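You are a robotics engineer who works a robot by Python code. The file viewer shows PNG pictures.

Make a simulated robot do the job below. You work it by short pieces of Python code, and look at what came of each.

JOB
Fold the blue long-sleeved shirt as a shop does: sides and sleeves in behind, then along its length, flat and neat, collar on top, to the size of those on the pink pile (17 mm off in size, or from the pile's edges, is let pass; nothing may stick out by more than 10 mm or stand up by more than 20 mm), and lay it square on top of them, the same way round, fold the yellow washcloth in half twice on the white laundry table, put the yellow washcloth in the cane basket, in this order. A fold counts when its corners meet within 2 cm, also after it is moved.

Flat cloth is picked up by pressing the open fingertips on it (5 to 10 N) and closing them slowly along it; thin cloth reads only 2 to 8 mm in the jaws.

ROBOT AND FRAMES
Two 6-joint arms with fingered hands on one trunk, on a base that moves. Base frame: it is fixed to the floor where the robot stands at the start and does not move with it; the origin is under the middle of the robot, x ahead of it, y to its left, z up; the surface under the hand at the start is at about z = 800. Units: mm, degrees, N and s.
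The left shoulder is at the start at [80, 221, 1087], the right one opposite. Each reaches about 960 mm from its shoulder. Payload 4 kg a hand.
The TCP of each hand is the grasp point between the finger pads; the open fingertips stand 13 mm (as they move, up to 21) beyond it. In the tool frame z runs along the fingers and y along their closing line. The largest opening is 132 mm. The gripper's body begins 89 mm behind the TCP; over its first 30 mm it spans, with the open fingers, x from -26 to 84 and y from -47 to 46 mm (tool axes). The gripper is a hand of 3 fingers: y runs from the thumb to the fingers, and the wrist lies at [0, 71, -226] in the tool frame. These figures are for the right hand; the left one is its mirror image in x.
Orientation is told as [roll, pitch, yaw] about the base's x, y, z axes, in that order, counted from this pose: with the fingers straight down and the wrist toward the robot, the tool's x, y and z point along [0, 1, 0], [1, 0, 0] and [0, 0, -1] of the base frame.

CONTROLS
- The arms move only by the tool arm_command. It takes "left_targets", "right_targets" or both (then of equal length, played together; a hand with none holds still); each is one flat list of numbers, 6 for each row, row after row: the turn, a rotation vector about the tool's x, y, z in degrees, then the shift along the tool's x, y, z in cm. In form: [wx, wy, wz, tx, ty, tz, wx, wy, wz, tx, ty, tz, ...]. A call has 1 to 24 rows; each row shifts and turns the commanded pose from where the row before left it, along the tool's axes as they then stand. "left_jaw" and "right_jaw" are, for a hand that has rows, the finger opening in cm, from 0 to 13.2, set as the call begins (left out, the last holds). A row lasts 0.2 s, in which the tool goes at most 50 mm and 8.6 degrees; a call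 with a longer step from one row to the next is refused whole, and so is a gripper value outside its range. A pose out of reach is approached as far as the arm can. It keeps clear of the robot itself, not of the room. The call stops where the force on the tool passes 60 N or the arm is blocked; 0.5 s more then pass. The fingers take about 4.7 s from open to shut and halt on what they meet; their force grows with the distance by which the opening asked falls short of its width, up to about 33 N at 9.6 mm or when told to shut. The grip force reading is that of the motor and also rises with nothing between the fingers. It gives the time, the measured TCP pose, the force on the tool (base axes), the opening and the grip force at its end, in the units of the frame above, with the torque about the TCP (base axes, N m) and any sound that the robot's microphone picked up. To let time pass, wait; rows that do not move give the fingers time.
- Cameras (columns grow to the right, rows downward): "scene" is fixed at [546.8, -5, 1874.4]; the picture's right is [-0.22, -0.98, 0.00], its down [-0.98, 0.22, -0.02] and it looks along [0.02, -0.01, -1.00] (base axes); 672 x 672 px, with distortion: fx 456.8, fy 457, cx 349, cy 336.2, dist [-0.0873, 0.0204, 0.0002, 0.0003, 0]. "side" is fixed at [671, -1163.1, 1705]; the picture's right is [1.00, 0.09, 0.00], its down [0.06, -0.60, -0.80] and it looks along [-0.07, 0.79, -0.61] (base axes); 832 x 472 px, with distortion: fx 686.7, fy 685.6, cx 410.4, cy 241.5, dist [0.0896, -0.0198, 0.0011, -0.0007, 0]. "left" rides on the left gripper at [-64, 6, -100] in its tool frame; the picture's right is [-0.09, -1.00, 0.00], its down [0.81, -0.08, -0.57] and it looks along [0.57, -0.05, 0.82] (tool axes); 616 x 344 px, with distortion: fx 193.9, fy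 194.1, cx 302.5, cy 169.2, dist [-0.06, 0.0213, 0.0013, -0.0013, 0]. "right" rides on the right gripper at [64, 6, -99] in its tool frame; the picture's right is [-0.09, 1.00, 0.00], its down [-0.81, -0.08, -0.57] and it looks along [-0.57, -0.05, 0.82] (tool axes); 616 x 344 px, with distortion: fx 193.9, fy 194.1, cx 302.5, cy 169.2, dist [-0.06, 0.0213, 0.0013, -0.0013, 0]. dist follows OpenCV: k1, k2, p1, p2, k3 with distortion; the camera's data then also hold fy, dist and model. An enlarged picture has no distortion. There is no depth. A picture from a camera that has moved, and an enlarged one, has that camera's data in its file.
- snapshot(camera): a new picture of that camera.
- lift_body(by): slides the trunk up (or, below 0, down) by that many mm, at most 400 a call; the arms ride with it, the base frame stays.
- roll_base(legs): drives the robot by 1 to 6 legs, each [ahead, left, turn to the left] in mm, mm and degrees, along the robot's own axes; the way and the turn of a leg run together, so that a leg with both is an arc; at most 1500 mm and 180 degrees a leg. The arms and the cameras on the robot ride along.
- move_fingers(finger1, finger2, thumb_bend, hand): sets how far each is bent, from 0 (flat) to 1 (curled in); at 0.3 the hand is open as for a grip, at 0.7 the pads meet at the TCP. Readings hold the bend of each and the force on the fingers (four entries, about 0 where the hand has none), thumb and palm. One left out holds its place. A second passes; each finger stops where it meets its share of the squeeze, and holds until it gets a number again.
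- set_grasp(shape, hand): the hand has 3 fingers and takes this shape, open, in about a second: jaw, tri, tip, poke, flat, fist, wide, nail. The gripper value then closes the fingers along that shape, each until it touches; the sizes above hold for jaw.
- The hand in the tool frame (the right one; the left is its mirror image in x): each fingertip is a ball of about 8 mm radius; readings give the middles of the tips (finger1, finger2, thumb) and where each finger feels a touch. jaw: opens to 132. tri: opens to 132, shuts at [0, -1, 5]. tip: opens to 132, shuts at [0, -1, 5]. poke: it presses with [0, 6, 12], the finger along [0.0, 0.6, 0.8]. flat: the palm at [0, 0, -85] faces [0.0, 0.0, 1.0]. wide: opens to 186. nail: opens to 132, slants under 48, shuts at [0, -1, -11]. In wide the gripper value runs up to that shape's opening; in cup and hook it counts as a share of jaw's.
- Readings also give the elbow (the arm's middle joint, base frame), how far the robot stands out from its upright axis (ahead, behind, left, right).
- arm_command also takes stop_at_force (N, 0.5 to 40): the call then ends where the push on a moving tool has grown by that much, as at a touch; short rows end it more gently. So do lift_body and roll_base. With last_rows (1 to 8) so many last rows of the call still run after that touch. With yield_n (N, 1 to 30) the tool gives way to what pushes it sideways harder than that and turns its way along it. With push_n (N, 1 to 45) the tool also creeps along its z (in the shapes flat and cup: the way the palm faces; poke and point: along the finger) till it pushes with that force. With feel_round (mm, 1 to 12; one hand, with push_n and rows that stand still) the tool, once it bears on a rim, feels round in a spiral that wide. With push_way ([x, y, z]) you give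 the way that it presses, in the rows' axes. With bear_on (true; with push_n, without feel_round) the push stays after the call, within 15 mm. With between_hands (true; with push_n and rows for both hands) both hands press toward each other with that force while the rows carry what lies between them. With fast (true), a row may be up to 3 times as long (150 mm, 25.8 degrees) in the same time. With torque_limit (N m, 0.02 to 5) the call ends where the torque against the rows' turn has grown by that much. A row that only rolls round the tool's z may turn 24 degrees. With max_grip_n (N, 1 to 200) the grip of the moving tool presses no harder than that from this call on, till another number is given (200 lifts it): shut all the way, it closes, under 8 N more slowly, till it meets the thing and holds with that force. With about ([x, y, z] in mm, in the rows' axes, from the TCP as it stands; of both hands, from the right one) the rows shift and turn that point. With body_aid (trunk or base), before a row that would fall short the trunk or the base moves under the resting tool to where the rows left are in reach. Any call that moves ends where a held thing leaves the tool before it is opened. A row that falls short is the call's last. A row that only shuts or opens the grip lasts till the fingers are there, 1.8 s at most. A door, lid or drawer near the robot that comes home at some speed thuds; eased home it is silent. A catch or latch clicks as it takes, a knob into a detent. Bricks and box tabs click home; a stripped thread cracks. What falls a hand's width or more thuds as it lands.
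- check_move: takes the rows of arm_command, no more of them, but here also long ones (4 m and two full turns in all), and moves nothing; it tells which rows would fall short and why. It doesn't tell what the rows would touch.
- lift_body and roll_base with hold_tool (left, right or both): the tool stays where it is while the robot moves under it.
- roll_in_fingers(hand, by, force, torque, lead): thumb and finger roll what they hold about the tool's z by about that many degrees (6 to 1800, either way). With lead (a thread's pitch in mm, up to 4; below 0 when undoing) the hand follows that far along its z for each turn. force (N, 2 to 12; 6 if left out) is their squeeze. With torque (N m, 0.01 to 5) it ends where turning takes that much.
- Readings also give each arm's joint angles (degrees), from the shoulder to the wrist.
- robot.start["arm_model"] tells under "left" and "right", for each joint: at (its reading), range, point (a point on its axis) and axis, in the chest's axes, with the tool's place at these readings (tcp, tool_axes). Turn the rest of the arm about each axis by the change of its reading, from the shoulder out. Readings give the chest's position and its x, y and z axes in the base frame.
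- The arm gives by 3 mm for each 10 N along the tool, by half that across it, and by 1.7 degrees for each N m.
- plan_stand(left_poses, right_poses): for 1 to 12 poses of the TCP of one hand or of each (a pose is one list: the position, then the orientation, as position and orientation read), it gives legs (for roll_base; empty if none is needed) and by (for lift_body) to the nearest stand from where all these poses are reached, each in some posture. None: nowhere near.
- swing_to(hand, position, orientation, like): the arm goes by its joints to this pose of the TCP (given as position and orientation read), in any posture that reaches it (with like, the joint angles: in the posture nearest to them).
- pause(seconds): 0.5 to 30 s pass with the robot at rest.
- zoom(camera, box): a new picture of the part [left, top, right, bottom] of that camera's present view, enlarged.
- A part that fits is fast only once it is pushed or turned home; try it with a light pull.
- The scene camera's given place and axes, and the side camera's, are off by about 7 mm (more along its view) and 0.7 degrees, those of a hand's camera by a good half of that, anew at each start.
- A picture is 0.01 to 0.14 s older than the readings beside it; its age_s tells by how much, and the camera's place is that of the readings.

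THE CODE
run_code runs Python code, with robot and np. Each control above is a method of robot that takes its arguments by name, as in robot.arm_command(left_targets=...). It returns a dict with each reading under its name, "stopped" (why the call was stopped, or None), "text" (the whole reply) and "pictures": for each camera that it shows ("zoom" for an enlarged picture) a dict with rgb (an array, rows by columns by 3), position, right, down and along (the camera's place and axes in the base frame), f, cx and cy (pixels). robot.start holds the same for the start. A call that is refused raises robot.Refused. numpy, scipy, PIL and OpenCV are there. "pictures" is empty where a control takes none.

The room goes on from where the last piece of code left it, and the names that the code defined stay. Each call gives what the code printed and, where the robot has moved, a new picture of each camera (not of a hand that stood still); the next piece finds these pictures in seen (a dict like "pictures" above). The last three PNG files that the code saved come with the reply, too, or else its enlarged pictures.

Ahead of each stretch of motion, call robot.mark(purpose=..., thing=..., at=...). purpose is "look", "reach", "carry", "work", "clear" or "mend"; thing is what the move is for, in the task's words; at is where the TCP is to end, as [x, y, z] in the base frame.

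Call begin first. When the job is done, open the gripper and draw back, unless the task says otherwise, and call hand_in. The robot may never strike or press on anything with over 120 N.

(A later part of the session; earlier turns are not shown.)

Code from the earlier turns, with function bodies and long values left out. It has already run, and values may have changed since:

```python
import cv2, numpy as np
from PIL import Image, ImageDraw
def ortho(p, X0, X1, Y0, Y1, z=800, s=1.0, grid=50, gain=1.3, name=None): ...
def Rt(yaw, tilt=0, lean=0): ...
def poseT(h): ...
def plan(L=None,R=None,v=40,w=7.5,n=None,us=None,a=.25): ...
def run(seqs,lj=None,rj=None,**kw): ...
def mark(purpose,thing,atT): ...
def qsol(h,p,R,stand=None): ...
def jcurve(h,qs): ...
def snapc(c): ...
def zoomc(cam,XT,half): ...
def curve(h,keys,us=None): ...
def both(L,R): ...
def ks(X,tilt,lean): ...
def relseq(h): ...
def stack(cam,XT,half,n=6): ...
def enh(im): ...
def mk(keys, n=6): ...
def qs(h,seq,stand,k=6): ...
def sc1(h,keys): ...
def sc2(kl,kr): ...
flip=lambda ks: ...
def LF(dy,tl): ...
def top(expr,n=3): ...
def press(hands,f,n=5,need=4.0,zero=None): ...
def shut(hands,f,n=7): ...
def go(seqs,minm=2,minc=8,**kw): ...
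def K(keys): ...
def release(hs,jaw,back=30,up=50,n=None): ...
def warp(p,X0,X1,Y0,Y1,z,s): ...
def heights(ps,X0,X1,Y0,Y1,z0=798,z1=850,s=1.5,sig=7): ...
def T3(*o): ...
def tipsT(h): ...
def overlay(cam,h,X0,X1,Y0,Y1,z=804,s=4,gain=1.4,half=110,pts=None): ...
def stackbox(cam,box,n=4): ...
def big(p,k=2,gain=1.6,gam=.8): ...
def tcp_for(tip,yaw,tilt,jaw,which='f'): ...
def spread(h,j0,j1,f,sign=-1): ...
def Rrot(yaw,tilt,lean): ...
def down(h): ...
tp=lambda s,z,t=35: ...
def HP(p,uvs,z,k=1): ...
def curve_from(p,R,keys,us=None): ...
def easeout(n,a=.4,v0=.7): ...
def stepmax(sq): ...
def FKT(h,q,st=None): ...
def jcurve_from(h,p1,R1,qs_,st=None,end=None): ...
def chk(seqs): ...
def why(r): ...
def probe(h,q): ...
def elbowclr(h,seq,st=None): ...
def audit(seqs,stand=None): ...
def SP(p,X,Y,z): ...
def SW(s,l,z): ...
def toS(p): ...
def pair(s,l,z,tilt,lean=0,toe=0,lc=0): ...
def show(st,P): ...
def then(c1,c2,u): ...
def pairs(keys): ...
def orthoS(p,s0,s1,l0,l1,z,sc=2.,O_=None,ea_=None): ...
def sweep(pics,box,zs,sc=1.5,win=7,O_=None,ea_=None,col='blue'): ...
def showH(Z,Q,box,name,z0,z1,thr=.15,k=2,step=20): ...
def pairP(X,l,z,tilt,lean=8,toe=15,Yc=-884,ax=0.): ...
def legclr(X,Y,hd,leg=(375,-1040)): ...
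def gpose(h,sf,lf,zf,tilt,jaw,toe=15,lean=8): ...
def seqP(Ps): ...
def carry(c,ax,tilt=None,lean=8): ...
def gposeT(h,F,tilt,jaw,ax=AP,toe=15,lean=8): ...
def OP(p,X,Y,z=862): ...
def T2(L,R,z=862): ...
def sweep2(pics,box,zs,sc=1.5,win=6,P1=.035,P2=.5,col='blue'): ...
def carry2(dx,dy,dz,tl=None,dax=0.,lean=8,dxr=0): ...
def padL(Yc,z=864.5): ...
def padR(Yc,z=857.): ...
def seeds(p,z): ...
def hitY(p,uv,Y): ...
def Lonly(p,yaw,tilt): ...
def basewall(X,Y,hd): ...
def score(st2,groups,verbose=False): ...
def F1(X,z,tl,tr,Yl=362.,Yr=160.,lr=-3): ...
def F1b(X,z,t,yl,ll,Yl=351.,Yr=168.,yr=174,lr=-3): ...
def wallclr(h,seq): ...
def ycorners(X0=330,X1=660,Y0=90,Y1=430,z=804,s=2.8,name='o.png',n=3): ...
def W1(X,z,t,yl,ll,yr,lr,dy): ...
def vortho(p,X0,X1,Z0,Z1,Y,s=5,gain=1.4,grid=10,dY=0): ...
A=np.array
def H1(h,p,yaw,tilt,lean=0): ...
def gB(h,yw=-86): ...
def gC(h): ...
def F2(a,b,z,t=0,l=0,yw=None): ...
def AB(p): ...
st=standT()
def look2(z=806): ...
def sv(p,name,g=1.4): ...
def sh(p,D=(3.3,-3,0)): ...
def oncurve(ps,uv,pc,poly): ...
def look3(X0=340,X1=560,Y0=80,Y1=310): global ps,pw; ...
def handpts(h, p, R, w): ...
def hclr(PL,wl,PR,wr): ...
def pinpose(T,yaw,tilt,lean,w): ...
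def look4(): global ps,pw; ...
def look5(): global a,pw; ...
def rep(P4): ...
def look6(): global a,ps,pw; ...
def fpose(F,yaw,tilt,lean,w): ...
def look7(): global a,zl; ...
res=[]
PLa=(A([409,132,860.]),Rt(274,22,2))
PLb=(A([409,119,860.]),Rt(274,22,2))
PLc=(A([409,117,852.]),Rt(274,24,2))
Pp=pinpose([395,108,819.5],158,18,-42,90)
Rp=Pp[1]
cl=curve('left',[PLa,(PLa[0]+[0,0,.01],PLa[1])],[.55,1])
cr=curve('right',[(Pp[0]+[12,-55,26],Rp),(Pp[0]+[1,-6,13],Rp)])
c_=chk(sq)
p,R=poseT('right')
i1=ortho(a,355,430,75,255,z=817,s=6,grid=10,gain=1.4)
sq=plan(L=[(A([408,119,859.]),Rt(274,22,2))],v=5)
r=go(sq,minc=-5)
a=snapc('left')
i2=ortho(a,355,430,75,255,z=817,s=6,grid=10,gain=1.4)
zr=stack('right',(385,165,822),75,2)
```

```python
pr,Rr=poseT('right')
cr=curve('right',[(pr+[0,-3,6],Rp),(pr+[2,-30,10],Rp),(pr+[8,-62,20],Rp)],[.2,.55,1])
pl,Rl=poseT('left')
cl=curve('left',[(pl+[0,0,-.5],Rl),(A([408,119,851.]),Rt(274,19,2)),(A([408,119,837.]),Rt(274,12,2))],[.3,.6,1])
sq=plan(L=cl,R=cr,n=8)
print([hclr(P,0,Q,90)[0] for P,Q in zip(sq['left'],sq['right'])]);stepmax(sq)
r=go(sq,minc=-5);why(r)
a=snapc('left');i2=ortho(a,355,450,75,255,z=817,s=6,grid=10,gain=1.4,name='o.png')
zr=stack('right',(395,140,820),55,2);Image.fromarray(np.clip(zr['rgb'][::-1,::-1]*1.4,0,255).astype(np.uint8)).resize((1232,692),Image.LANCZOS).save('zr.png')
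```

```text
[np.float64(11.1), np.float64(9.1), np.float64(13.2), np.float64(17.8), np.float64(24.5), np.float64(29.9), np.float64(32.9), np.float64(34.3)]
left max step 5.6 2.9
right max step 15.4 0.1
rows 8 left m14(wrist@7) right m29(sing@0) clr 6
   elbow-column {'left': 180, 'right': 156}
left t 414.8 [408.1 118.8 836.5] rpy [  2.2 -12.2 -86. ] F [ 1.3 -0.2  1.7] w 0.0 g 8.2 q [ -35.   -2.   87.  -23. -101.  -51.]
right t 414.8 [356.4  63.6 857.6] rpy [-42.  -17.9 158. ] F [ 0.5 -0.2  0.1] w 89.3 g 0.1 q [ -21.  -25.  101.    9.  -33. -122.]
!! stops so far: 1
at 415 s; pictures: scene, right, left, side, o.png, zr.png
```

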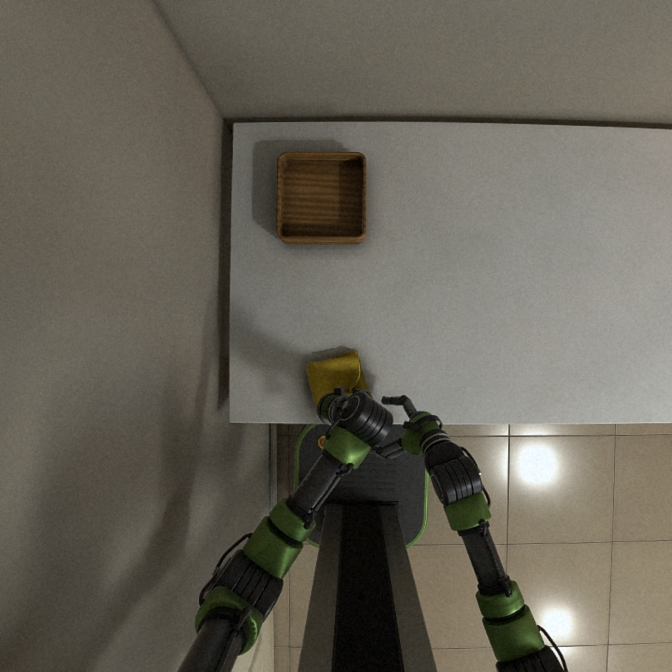

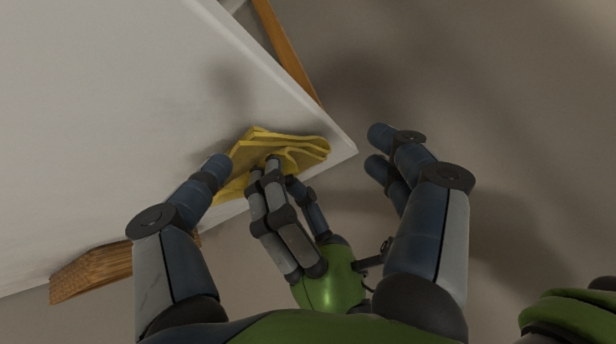

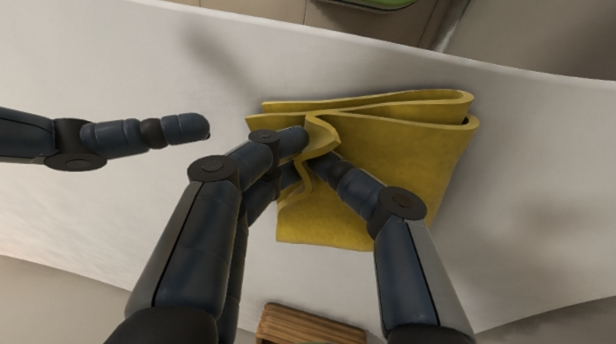

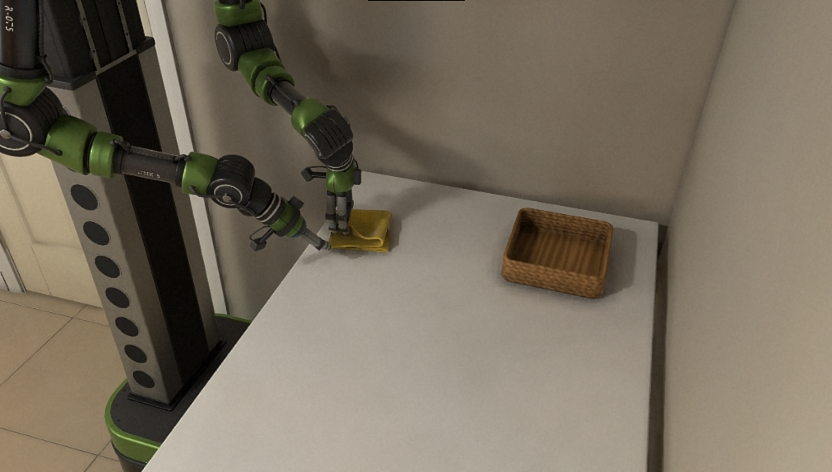

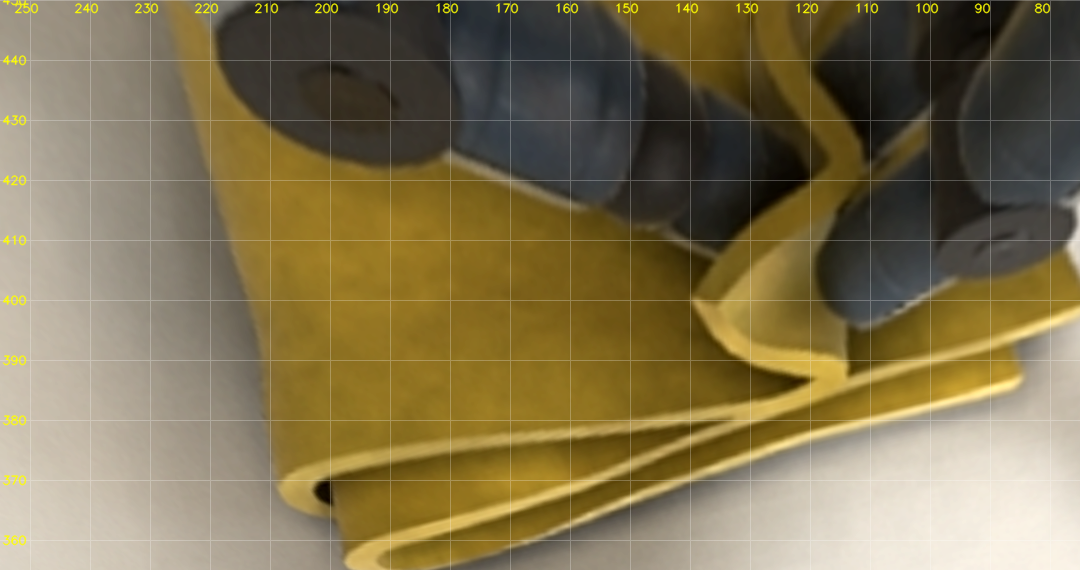

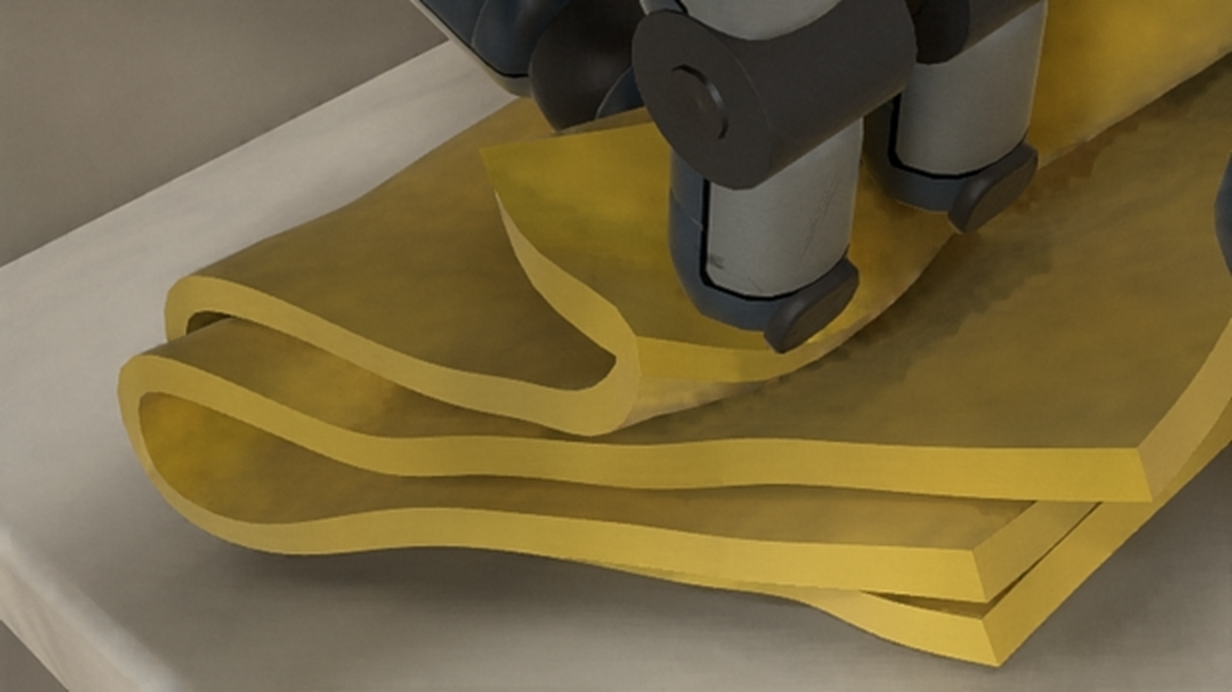

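```python
pl,Rl=poseT('left')
cl=curve('left',[(pl+[1,-5,1],Rt(274,10,2)),(A([413,96,841.]),Rt(274,8,3)),(A([414,92,858.]),Rt(274,10,4)),(A([418,135,885.]),Rt(276,14,6))],[.25,.5,.68,1])
cr=jcurve('right',[[-8,-24,106,9,-42,-130],[4,-17,106,9,-52,-138]])
sq=plan(L=cl,R=cr,n=14)
print([hclr(P,30,Q,90)[0] for P,Q in zip(sq['left'],sq['right'])]);stepmax(sq);print(sq['right'][-1][0].round())
mark('clear','yellow washcloth',sq['left'][-1][0])
r=go(sq,lj=38,minc=-5);why(r)
a=snapc('left');Image.fromarray(np.clip(a['rgb']*1.3,0,255).astype(np.uint8)).resize((1078,602),Image.LANCZOS).save('h.png')
pw=ycorners(330,560,50,280,z=815,s=3.6,name='o.png')
ps=stack('side',(440,130,820),45,3);Image.fromarray(np.clip(ps['rgb']*1.6,0,255).astype(np.uint8)).resize((1040,592),Image.LANCZOS).save('side.png')
```

```text
[np.float64(25.2), np.float64(28.8), np.float64(32.1), np.float64(33.7), np.float64(30.7), np.float64(25.4), np.float64(23.8), np.float64(22.4), np.float64(23.2), np.float64(36.0), np.float64(60.7), np.float64(84.9), np.float64(101.2), np.float64(106.9)]
left max step 14.8 1.5
right max step 19.7 1.6
[454. -72. 903.]
rows 14 left m9(wrist@9) right m31(sing@0) clr 38
   elbow-column {'left': 181, 'right': 121}
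left t 418.0 [418.1 135.2 884.6] rpy [  5.7 -13.8 -84. ] F [ 0.2 -0.1  0.7] w 38.1 g 0.0 q [ -32.   -6.   98.  -24. -105.  -52.]
right t 418.0 [455.4 -72.2 901.7] rpy [-32.  -14.7 145.6] F [-0.3 -0.6  0.1] w 89.3 g 0.1 q [   4.  -17.  106.    9.  -52. -138.]
!! stops so far: 1
at 418 s; pictures: scene, right, left, side, h.png, o.png, side.png
```

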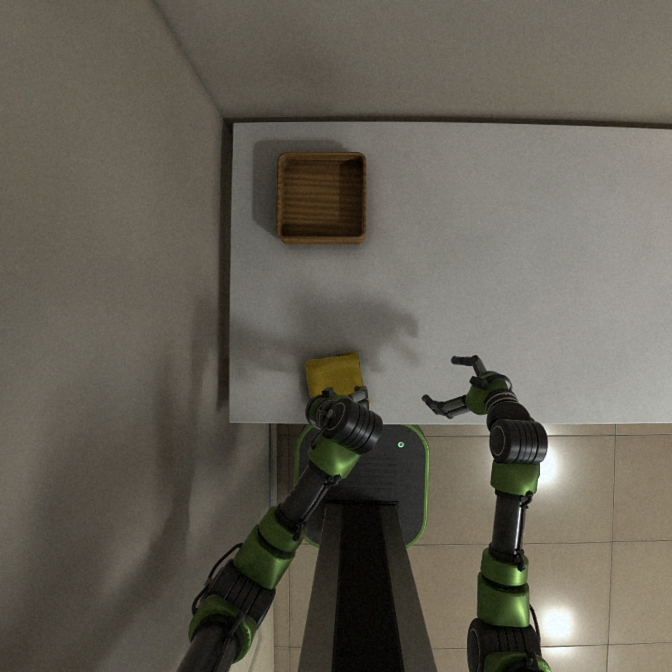

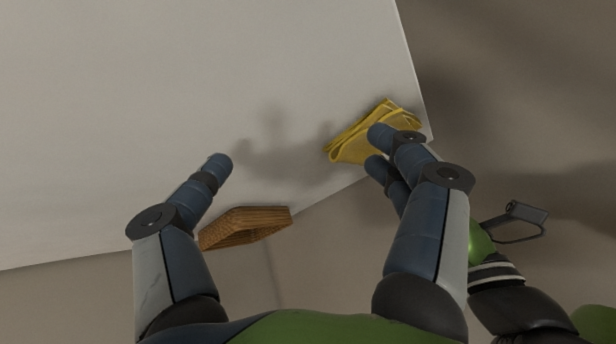

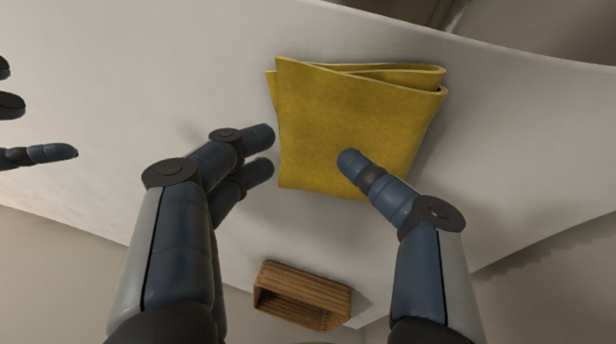

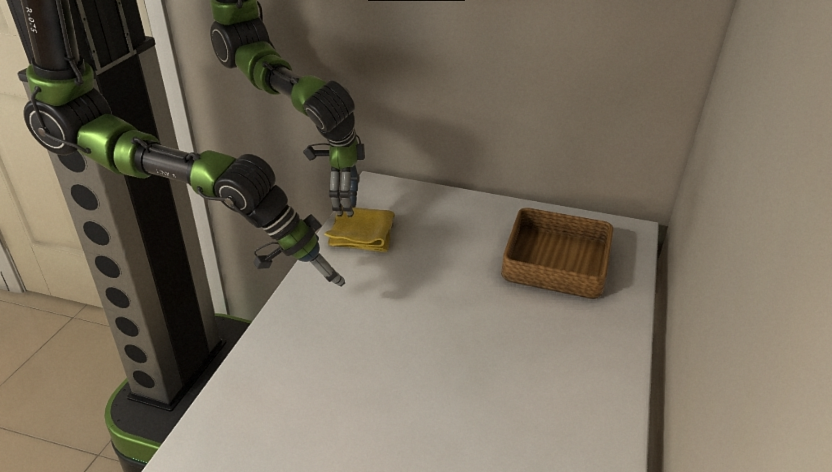

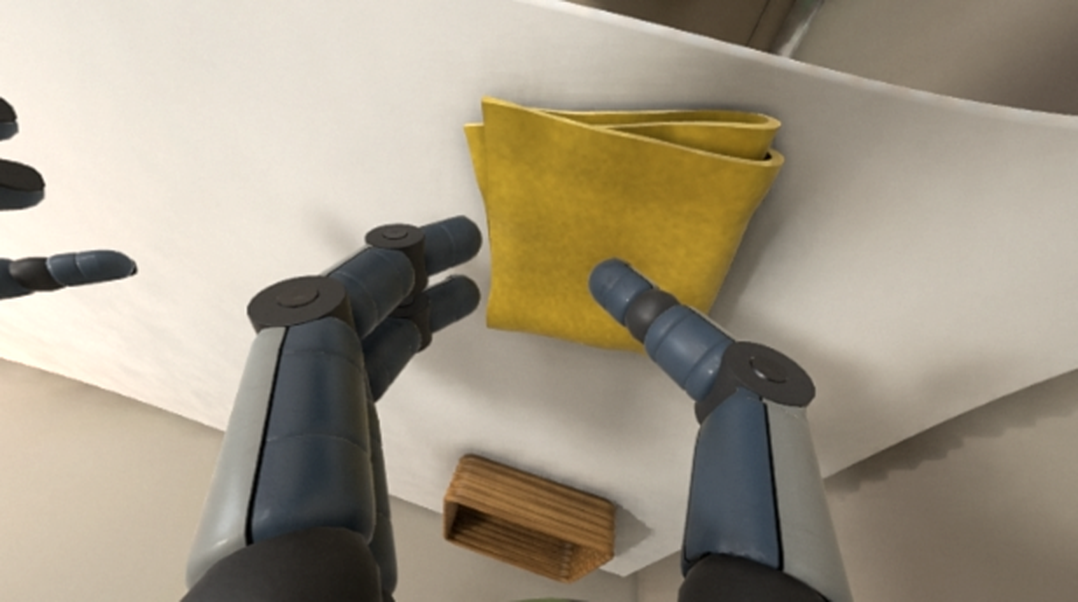

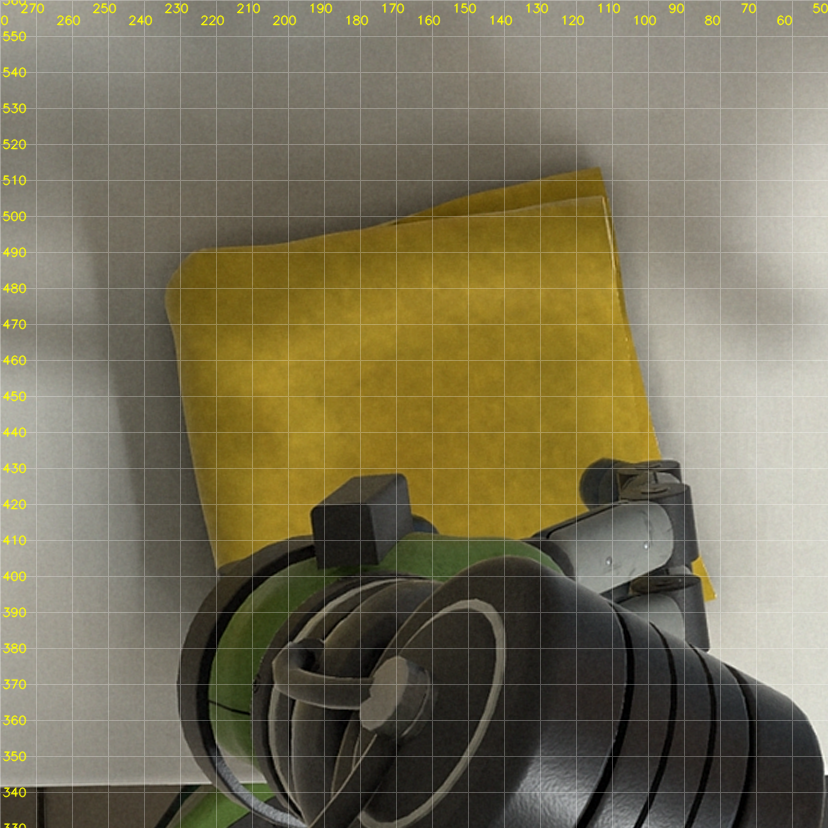

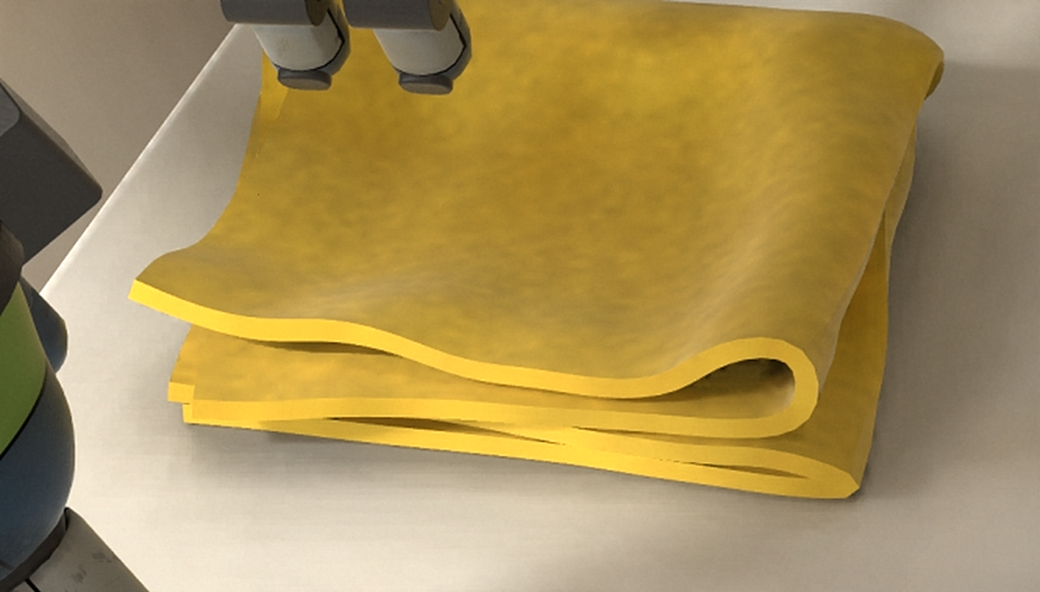

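```python
zs=stack('side',(392,88,818),13,4);zl=stack('left',(390,88,820),34,3);zr=stack('right',(390,88,818),18,3)
sv(zs,'zs.png',1.3);sv(zl,'zl.png',1.4);sv(zr,'zr.png',1.5)
```

```text
at 418 s; pictures: zs.png, zl.png, zr.png
```

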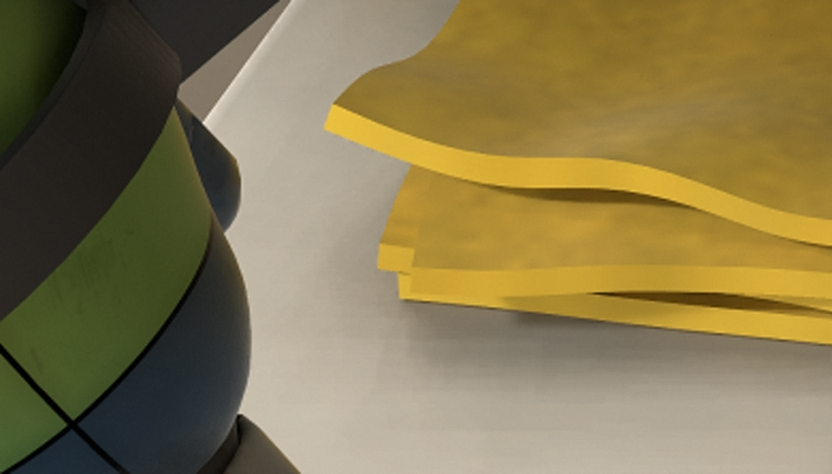

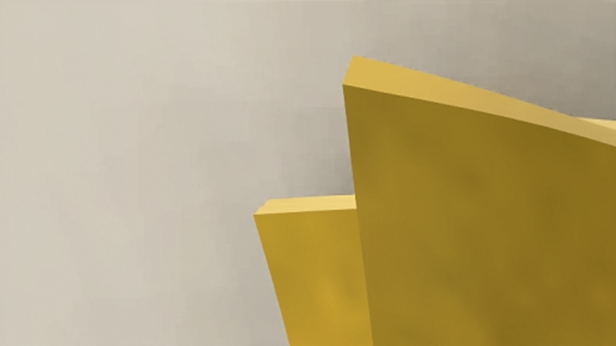

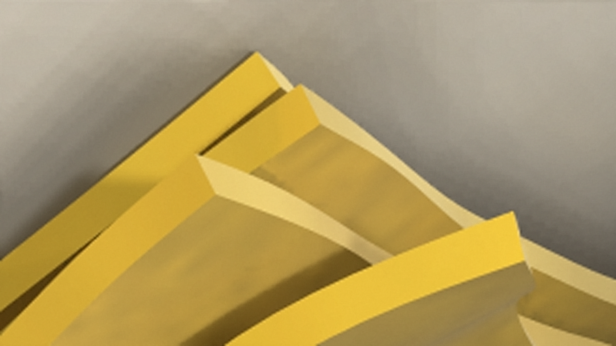

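```python
P4={}
P4['inner'],e1=T3((zl,(261,207)),(zr,(206,175)));P4['outer'],e2=T3((zl,(349,70)),(zr,(519,236)))
print(e1,e2,T3((sh(zs),(412,280)),(zl,(261,207))),T3((sh(zs),(329,117)),(zl,(349,70))))
P4['2nd'],e3=T3((sh(zs),(379,256)),(zr,(311,104)));P4['bot'],e4=T3((sh(zs),(400,286)),(zr,(268,69)));print(e3,e4)
print(HP(zr,[(258,52)],800.5),HP(zs,[(401,298)],800.5)+[3.3,-3,0])
rep(P4)
```

```text
0.4 0.4 (array([396. ,  80.5, 813.4]), np.float64(0.3)) (array([379. ,  93.1, 827.9]), np.float64(0.3))
1.2 1.2
[[387.5  96.3 800.5]] [[388.4  91.4 800.5]]
inner [395.9  81.7 816. ]
outer [378.9  94.3 830.9]
2nd [387.2  87.4 811.8]
bot [388.3  91.1 804.3]
{'inner-outer': (21.2, 25.9), 'inner-2nd': (10.4, 11.2), 'inner-bot': (12.1, 16.8), 'outer-2nd': (10.8, 21.9), 'outer-bot': (9.9, 28.4), '2nd-bot': (3.9, 8.4)}
at 418 s; pictures: none, as the robot has not moved
```

```python
zs=stack('side',(490,130,822),24,4);zc=stack('scene',(485,150,825),26,5)
sv(zs,'zs.png',1.5);sv(zc,'zc.png',1.8)
zr=stack('right',(490,115,820),26,3);Image.fromarray(np.clip(zr['rgb'][::-1,::-1]*1.5,0,255).astype(np.uint8)).save('zr.png')
```

```text
at 418 s; pictures: zs.png, zc.png, zr.png
```

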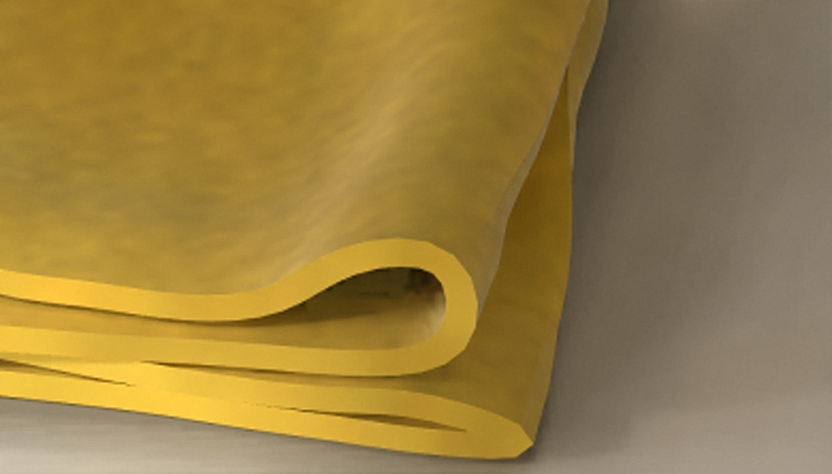

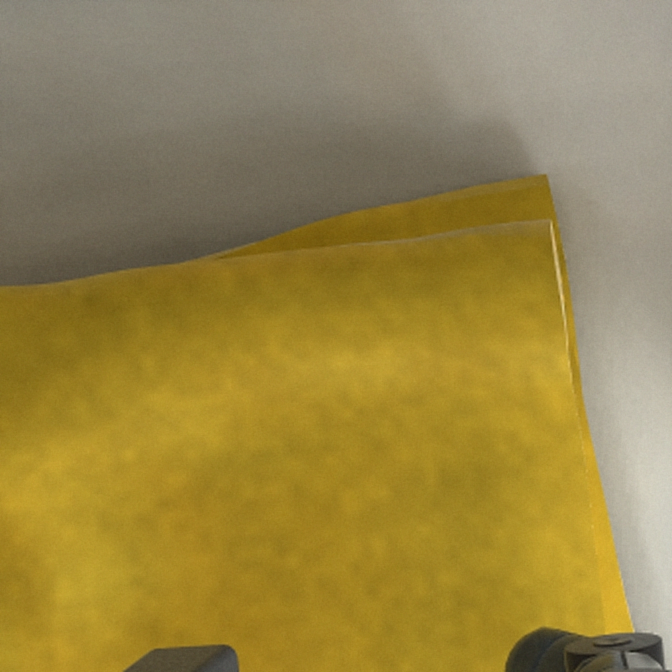

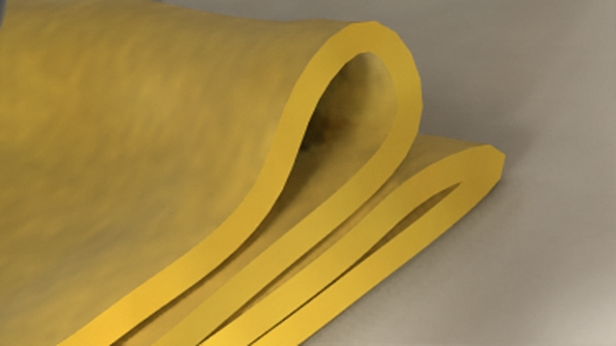

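```python
up=[(550,221),(555,260),(561,310),(568,360),(578,420),(588,490),(597,570)]
for uv in[(477,305),(455,260),(410,239),(370,243),(320,265),(270,286),(210,294),(100,281)]: print('up',*oncurve(zs,uv,zc,up))
print('base tip',T3((sh(zs),(533,444)),(sh(zc),(547,176))))
for uv in[(547,176),(450,192),(330,218),(215,257),(100,274),(0,286)]: print(HP(zc,[uv],812)+[3.3,-3,0])
for uv in[(550,221),(450,234),(330,247)]: print('flap',HP(zc,[uv],826)+[3.3,-3,0])
```

```text
up [508.9 109.4 826.8] 0.9
up [506.  108.9 833.9] 0.7
up [499.9 108.  836.5] 0.9
up [494.3 107.5 834.8] 0.9
up [487.5 106.2 830.3] 0.7
up [480.6 105.1 825.8] 0.8
up [472.5 103.5 823.6] 0.6
up [457.5 101.2 823.6] 1.3
base tip (array([516.4, 110. , 804.6]), np.float64(0.1))
[[516.4 110.  812. ]]
[[513.2 127.3 812. ]]
[[508.1 148.8 812. ]]
[[500.7 169.3 812. ]]
[[497.2 189.9 812. ]]
[[494.7 207.8 812. ]]
flap [[508.7 109.4 826. ]]
flap [[506. 127. 826.]]
flap [[503.3 148.2 826. ]]
at 418 s; pictures: none, as the robot has not moved
```

```python
WL=38
Pl0=fpose([487,132,838],192,3,0,WL)
Pp=pinpose([400,88,818.5],160,18,-38,90);Rp=Pp[1]
cl=curve('left',[(A([470,150,892.]),Rt(235,8,4)),(Pl0[0]+[-2,0,26],Rt(196,3,0)),(Pl0[0]+[0,0,9],Pl0[1])])
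cr=curve('right',[(Pp[0]+[30,-85,40],Rt(156,17,-37)),(Pp[0]+[1,-6,13],Rp)])
sq=plan(L=cl,R=cr,v=28,w=7.8)
print([hclr(P,WL,Q,90)[0] for P,Q in zip(sq['left'],sq['right'])]);print([int((lambda b:(b[0][:,2]-b[1]).min())(handpts('right',*P,90))) for P in sq['right']])
audit(sq);qs('left',sq['left'],st,4);c_=chk(sq)
if 'every row is in reach' in c_['text']:
    mark('mend','yellow washcloth',Pl0[0])
    r=go(sq,minc=-5);why(r);print(tipsT('right').round(1),tipsT('left').round(1))
    a=snapc('left');b=snapc('right');Image.fromarray(np.clip(np.vstack([a['rgb'],b['rgb']])*1.3,0,255).astype(np.uint8)).resize((1078,1204),Image.LANCZOS).save('h.png')
    ps=stack('side',(440,110,820),45,3);Image.fromarray(np.clip(ps['rgb']*1.6,0,255).astype(np.uint8)).resize((1040,592),Image.LANCZOS).save('side.png')
```

```text
[np.float64(104.2), np.float64(101.6), np.float64(98.3), np.float64(95.6), np.float64(94.8), np.float64(96.0), np.float64(99.0), np.float64(103.0), np.float64(103.5), np.float64(94.5), np.float64(87.5), np.float64(80.8), np.float64(74.9), np.float64(68.5), np.float64(66.3)]
[875, 874, 871, 868, 864, 860, 856, 851, 847, 841, 835, 830, 826, 823, 822]
rows 15 left m10(wrist@0) right m35(sing@14) clr 100
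   elbow-column {'left': 182, 'right': 120}
    [-32, -5, 98, -24, -105, -54]    [-29, -3, 96, -30, -95, -78]    [-28, 0, 92, -32, -79, -106]    [-27, 2, 86, -28, -62, -129]
every row is in reach
left fingertips at the last pose, as now bent (base frame): [[504.0, 29.0, 847.0], [504.0, 5.0, 847.0], [560.0, 16.0, 846.0]]
right fingertips at the last pose, as now bent (base frame): [[316.0, 38.0, 856.0], [330.0, 51.0, 870.0], [408.0, -12.0, 832.0]]
rows 15 left m10(wrist@0) right m35(sing@14) clr 100
   elbow-column {'left': 182, 'right': 120}
left t 421.4 [513.8 138.  851.1] rpy [  -0.1   -2.9 -167.7] F [-1.  -0.6  1.4] w 38.1 g 0.0 q [ -27.    2.   83.  -27.  -58. -132.]
right t 421.4 [351.5  96.4 850.8] rpy [-37.7 -17.8 159.9] F [ 0.5 -0.4  0.7] w 89.3 g 0.0 q [ -31.  -22.   99.   -3.  -38. -109.]
!! stops so far: 1
[[299.1 109.4 855.3]
 [309.1 125.3 871.1]
 [399.5  82.3 831.2]] [[484.  144.1 847.7]
 [488.7 120.7 847.5]
 [542.2 143.9 845.9]]
at 421 s; pictures: scene, right, left, side, h.png, side.png
```

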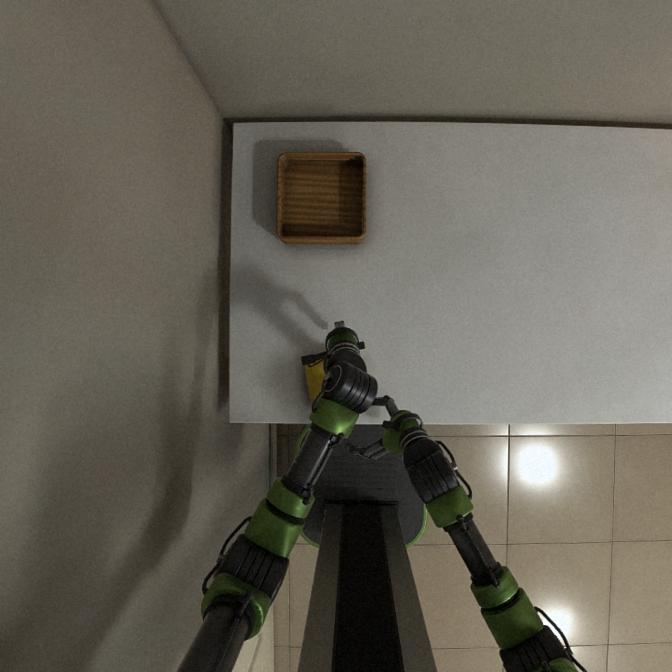

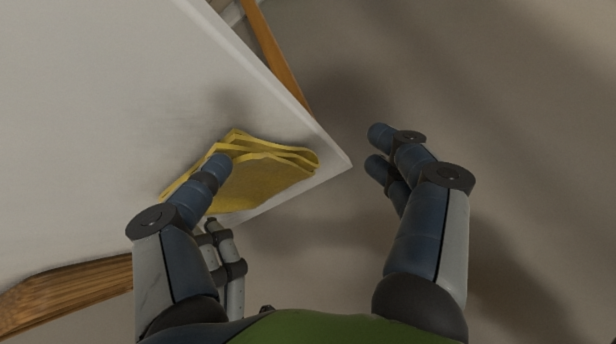

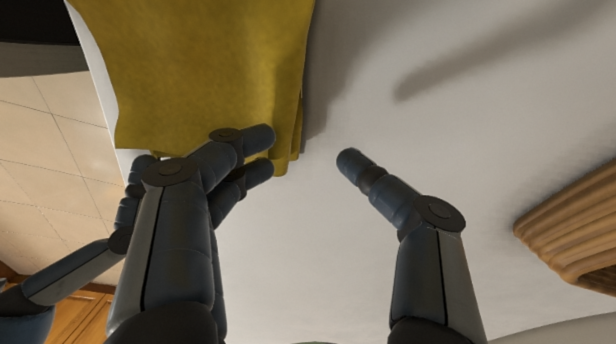

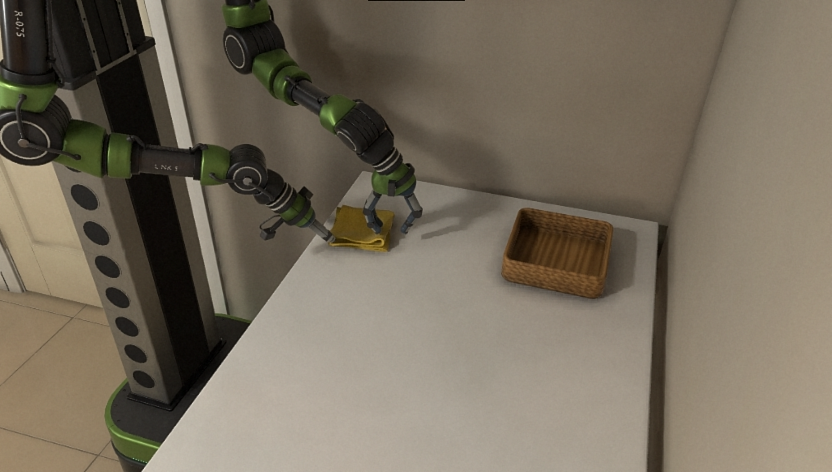

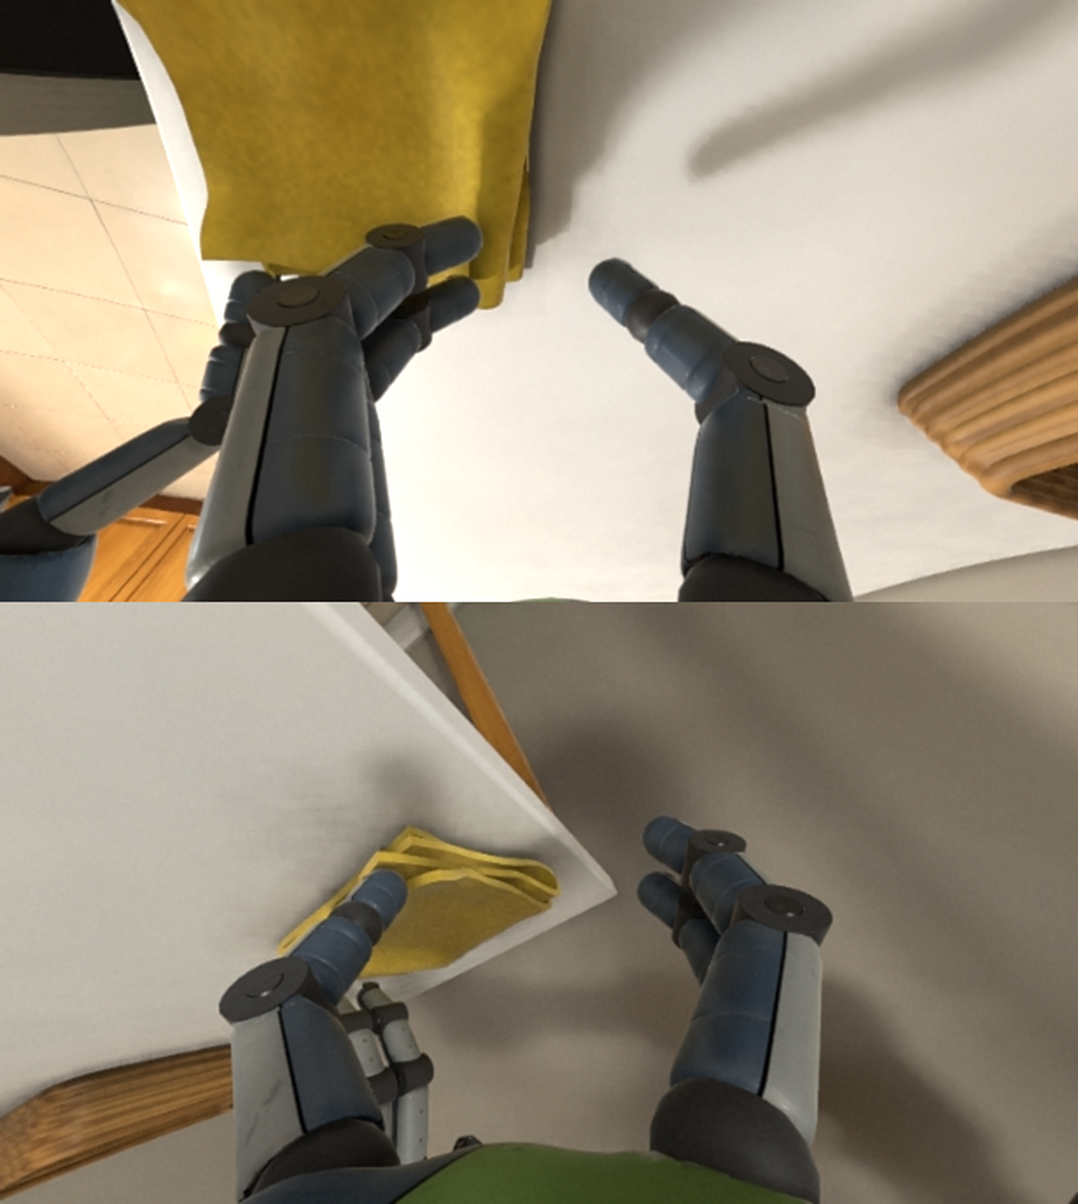

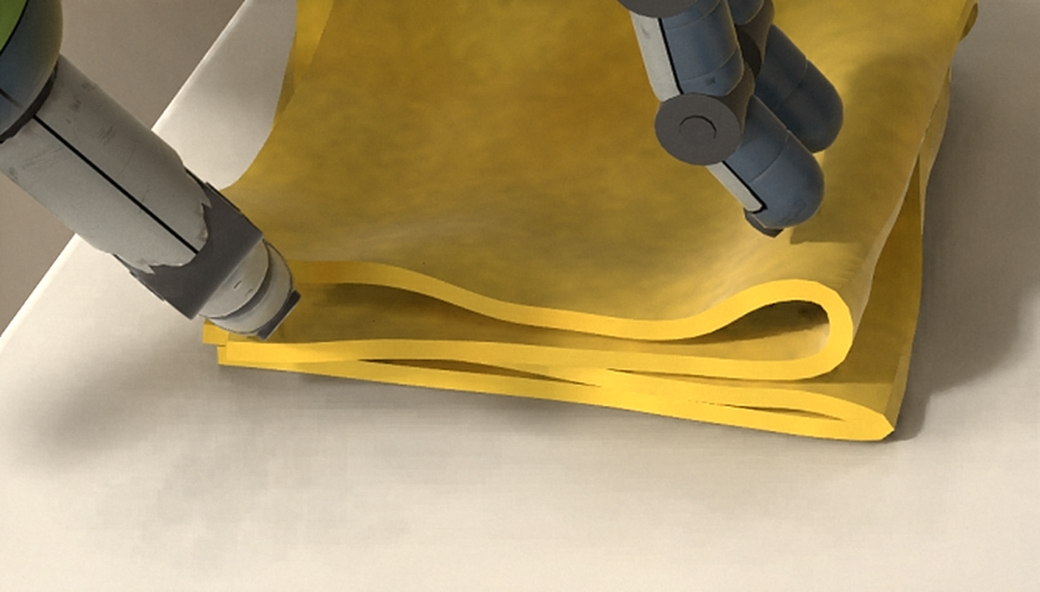

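```python
import inspect
print(poseT('left'),poseT('right'))
print(tipsT('left'),tipsT('right'))
```

```text
(array([513.8, 138. , 851.1]), array([[ 0.2, -1. , -0. ],
       [-1. , -0.2, -0. ],
       [-0. ,  0.1, -1. ]])) (array([351.5,  96.4, 850.8]), array([[-0.4, -0.9, -0. ],
       [-0.7,  0.3,  0.7],
       [-0.6,  0.3, -0.8]]))
[[484.  144.1 847.7]
 [488.7 120.7 847.5]
 [542.2 143.9 845.9]] [[299.1 109.4 855.3]
 [309.1 125.3 871.1]
 [399.5  82.3 831.2]]
at 421 s; pictures: none, as the robot has not moved
```

```python
a=snapc('left');b=snapc('right')
sv(a,'l.png',1.4);sv(b,'r.png',1.4)
pw=ycorners(340,560,40,260,z=818,s=4,name='o.png')
```

```text
at 421 s; pictures: l.png, r.png, o.png
```

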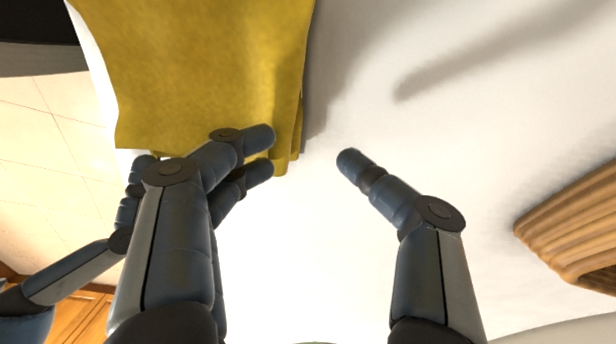

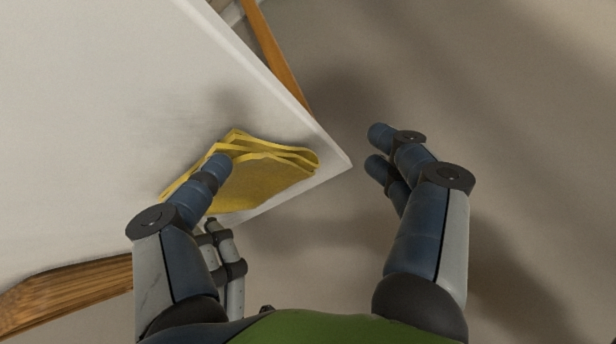

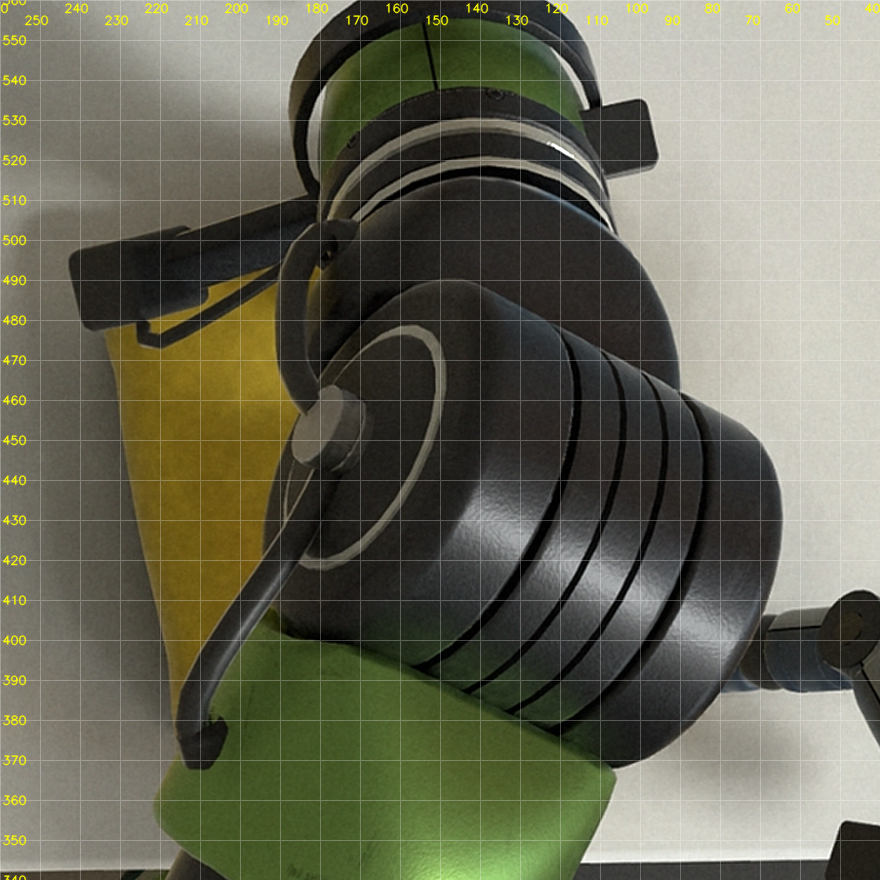

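```python
zr=stack('right',(390,92,818),70,3)
Image.fromarray(np.clip(zr['rgb']*1.6,0,255).astype(np.uint8)).resize((1232,692),Image.LANCZOS).save('zr.png')
zs=stack('side',(440,130,818),30,3)
sv(zs,'zs.png',1.4)
print(zr['rgb'].shape,zs['rgb'].shape)
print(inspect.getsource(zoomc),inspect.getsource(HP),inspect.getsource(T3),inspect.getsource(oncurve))
```

```text
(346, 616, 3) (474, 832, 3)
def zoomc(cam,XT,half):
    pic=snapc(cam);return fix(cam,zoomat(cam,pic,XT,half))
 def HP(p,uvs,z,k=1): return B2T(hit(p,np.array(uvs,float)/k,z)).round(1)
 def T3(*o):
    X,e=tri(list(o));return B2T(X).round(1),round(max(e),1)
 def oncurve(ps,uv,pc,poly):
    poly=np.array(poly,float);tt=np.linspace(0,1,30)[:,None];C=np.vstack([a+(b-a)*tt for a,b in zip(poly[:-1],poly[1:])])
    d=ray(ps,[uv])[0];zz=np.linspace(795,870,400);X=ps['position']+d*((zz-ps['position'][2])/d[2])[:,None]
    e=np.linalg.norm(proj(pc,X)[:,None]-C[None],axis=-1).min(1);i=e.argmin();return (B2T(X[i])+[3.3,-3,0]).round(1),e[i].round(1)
at 421 s; pictures: zr.png, zs.png
```

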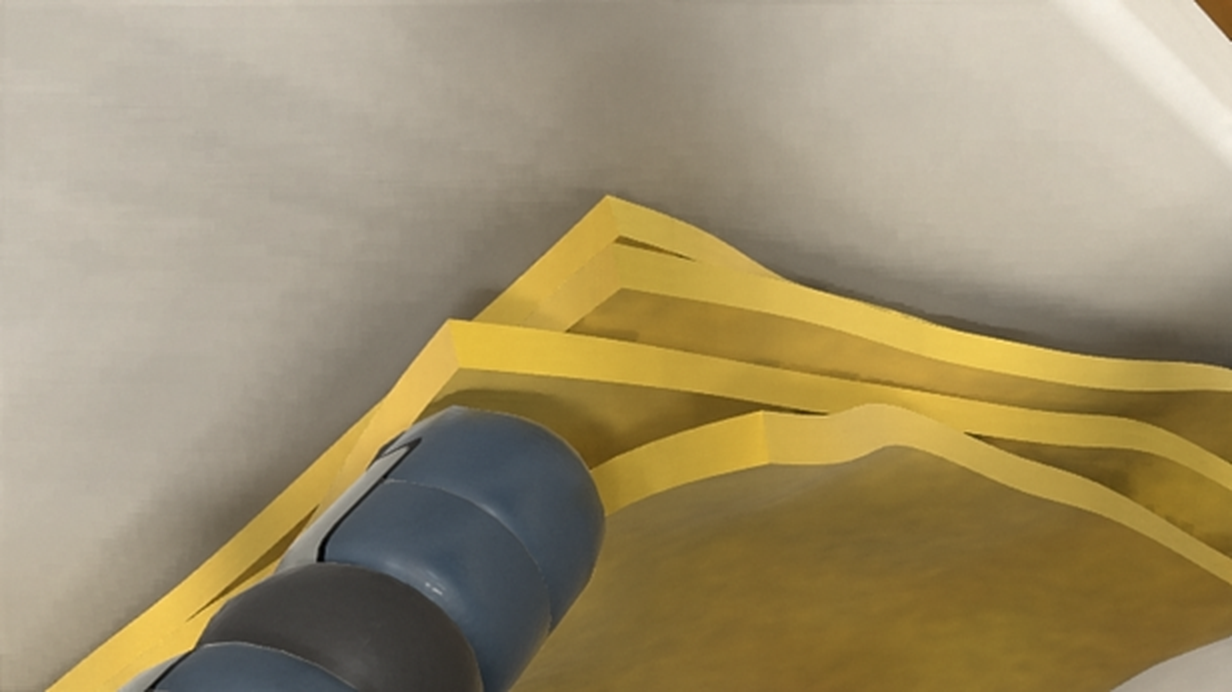

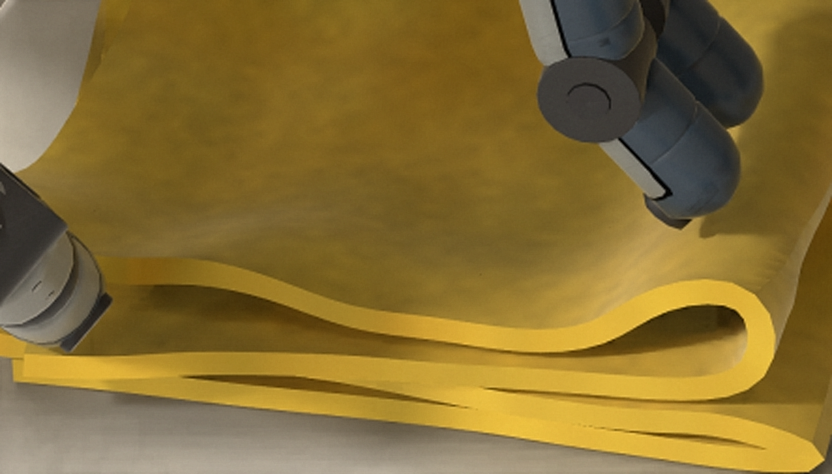

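```python
Pp=pinpose([400,87.5,816],160,18,-38,90)
mark('mend','yellow washcloth',Pp[0])
sq=plan(R=[Pp],v=6,w=3)
chk(sq)
r=run(sq,stop_at_force=4);why(r)
print(tipsT('right'))
zr=stack('right',(390,92,818),70,3)
Image.fromarray(np.clip(zr['rgb']*1.6,0,255).astype(np.uint8)).resize((1232,692),Image.LANCZOS).save('zr.png')
zs=stack('side',(450,130,818),34,3)
sv(zs,'zs.png',1.4)
```

```text
every row is in reach
right fingertips at the last pose, as now bent (base frame): [[318.0, 44.0, 841.0], [332.0, 57.0, 856.0], [410.0, -6.0, 816.0]]
left t 422.6 [513.7 137.7 851.4] rpy [   0.    -2.9 -167.7] F [-1.3 -0.6  1.3] w 38.1 g 0.0 q [ -27.    2.   83.  -27.  -58. -132.]
right t 422.6 [352.3 102.2 836. ] rpy [-38.3 -18.  160. ] F [ 0.5 -0.4  1.6] w 89.0 g 0.0 q [ -31.  -21.   96.   -3.  -35. -108.]
!! stops so far: 1
[[299.9 115.2 840.7]
 [309.9 131.  856.6]
 [400.2  88.3 816.3]]
at 423 s; pictures: scene, right, side, zr.png, zs.png
```

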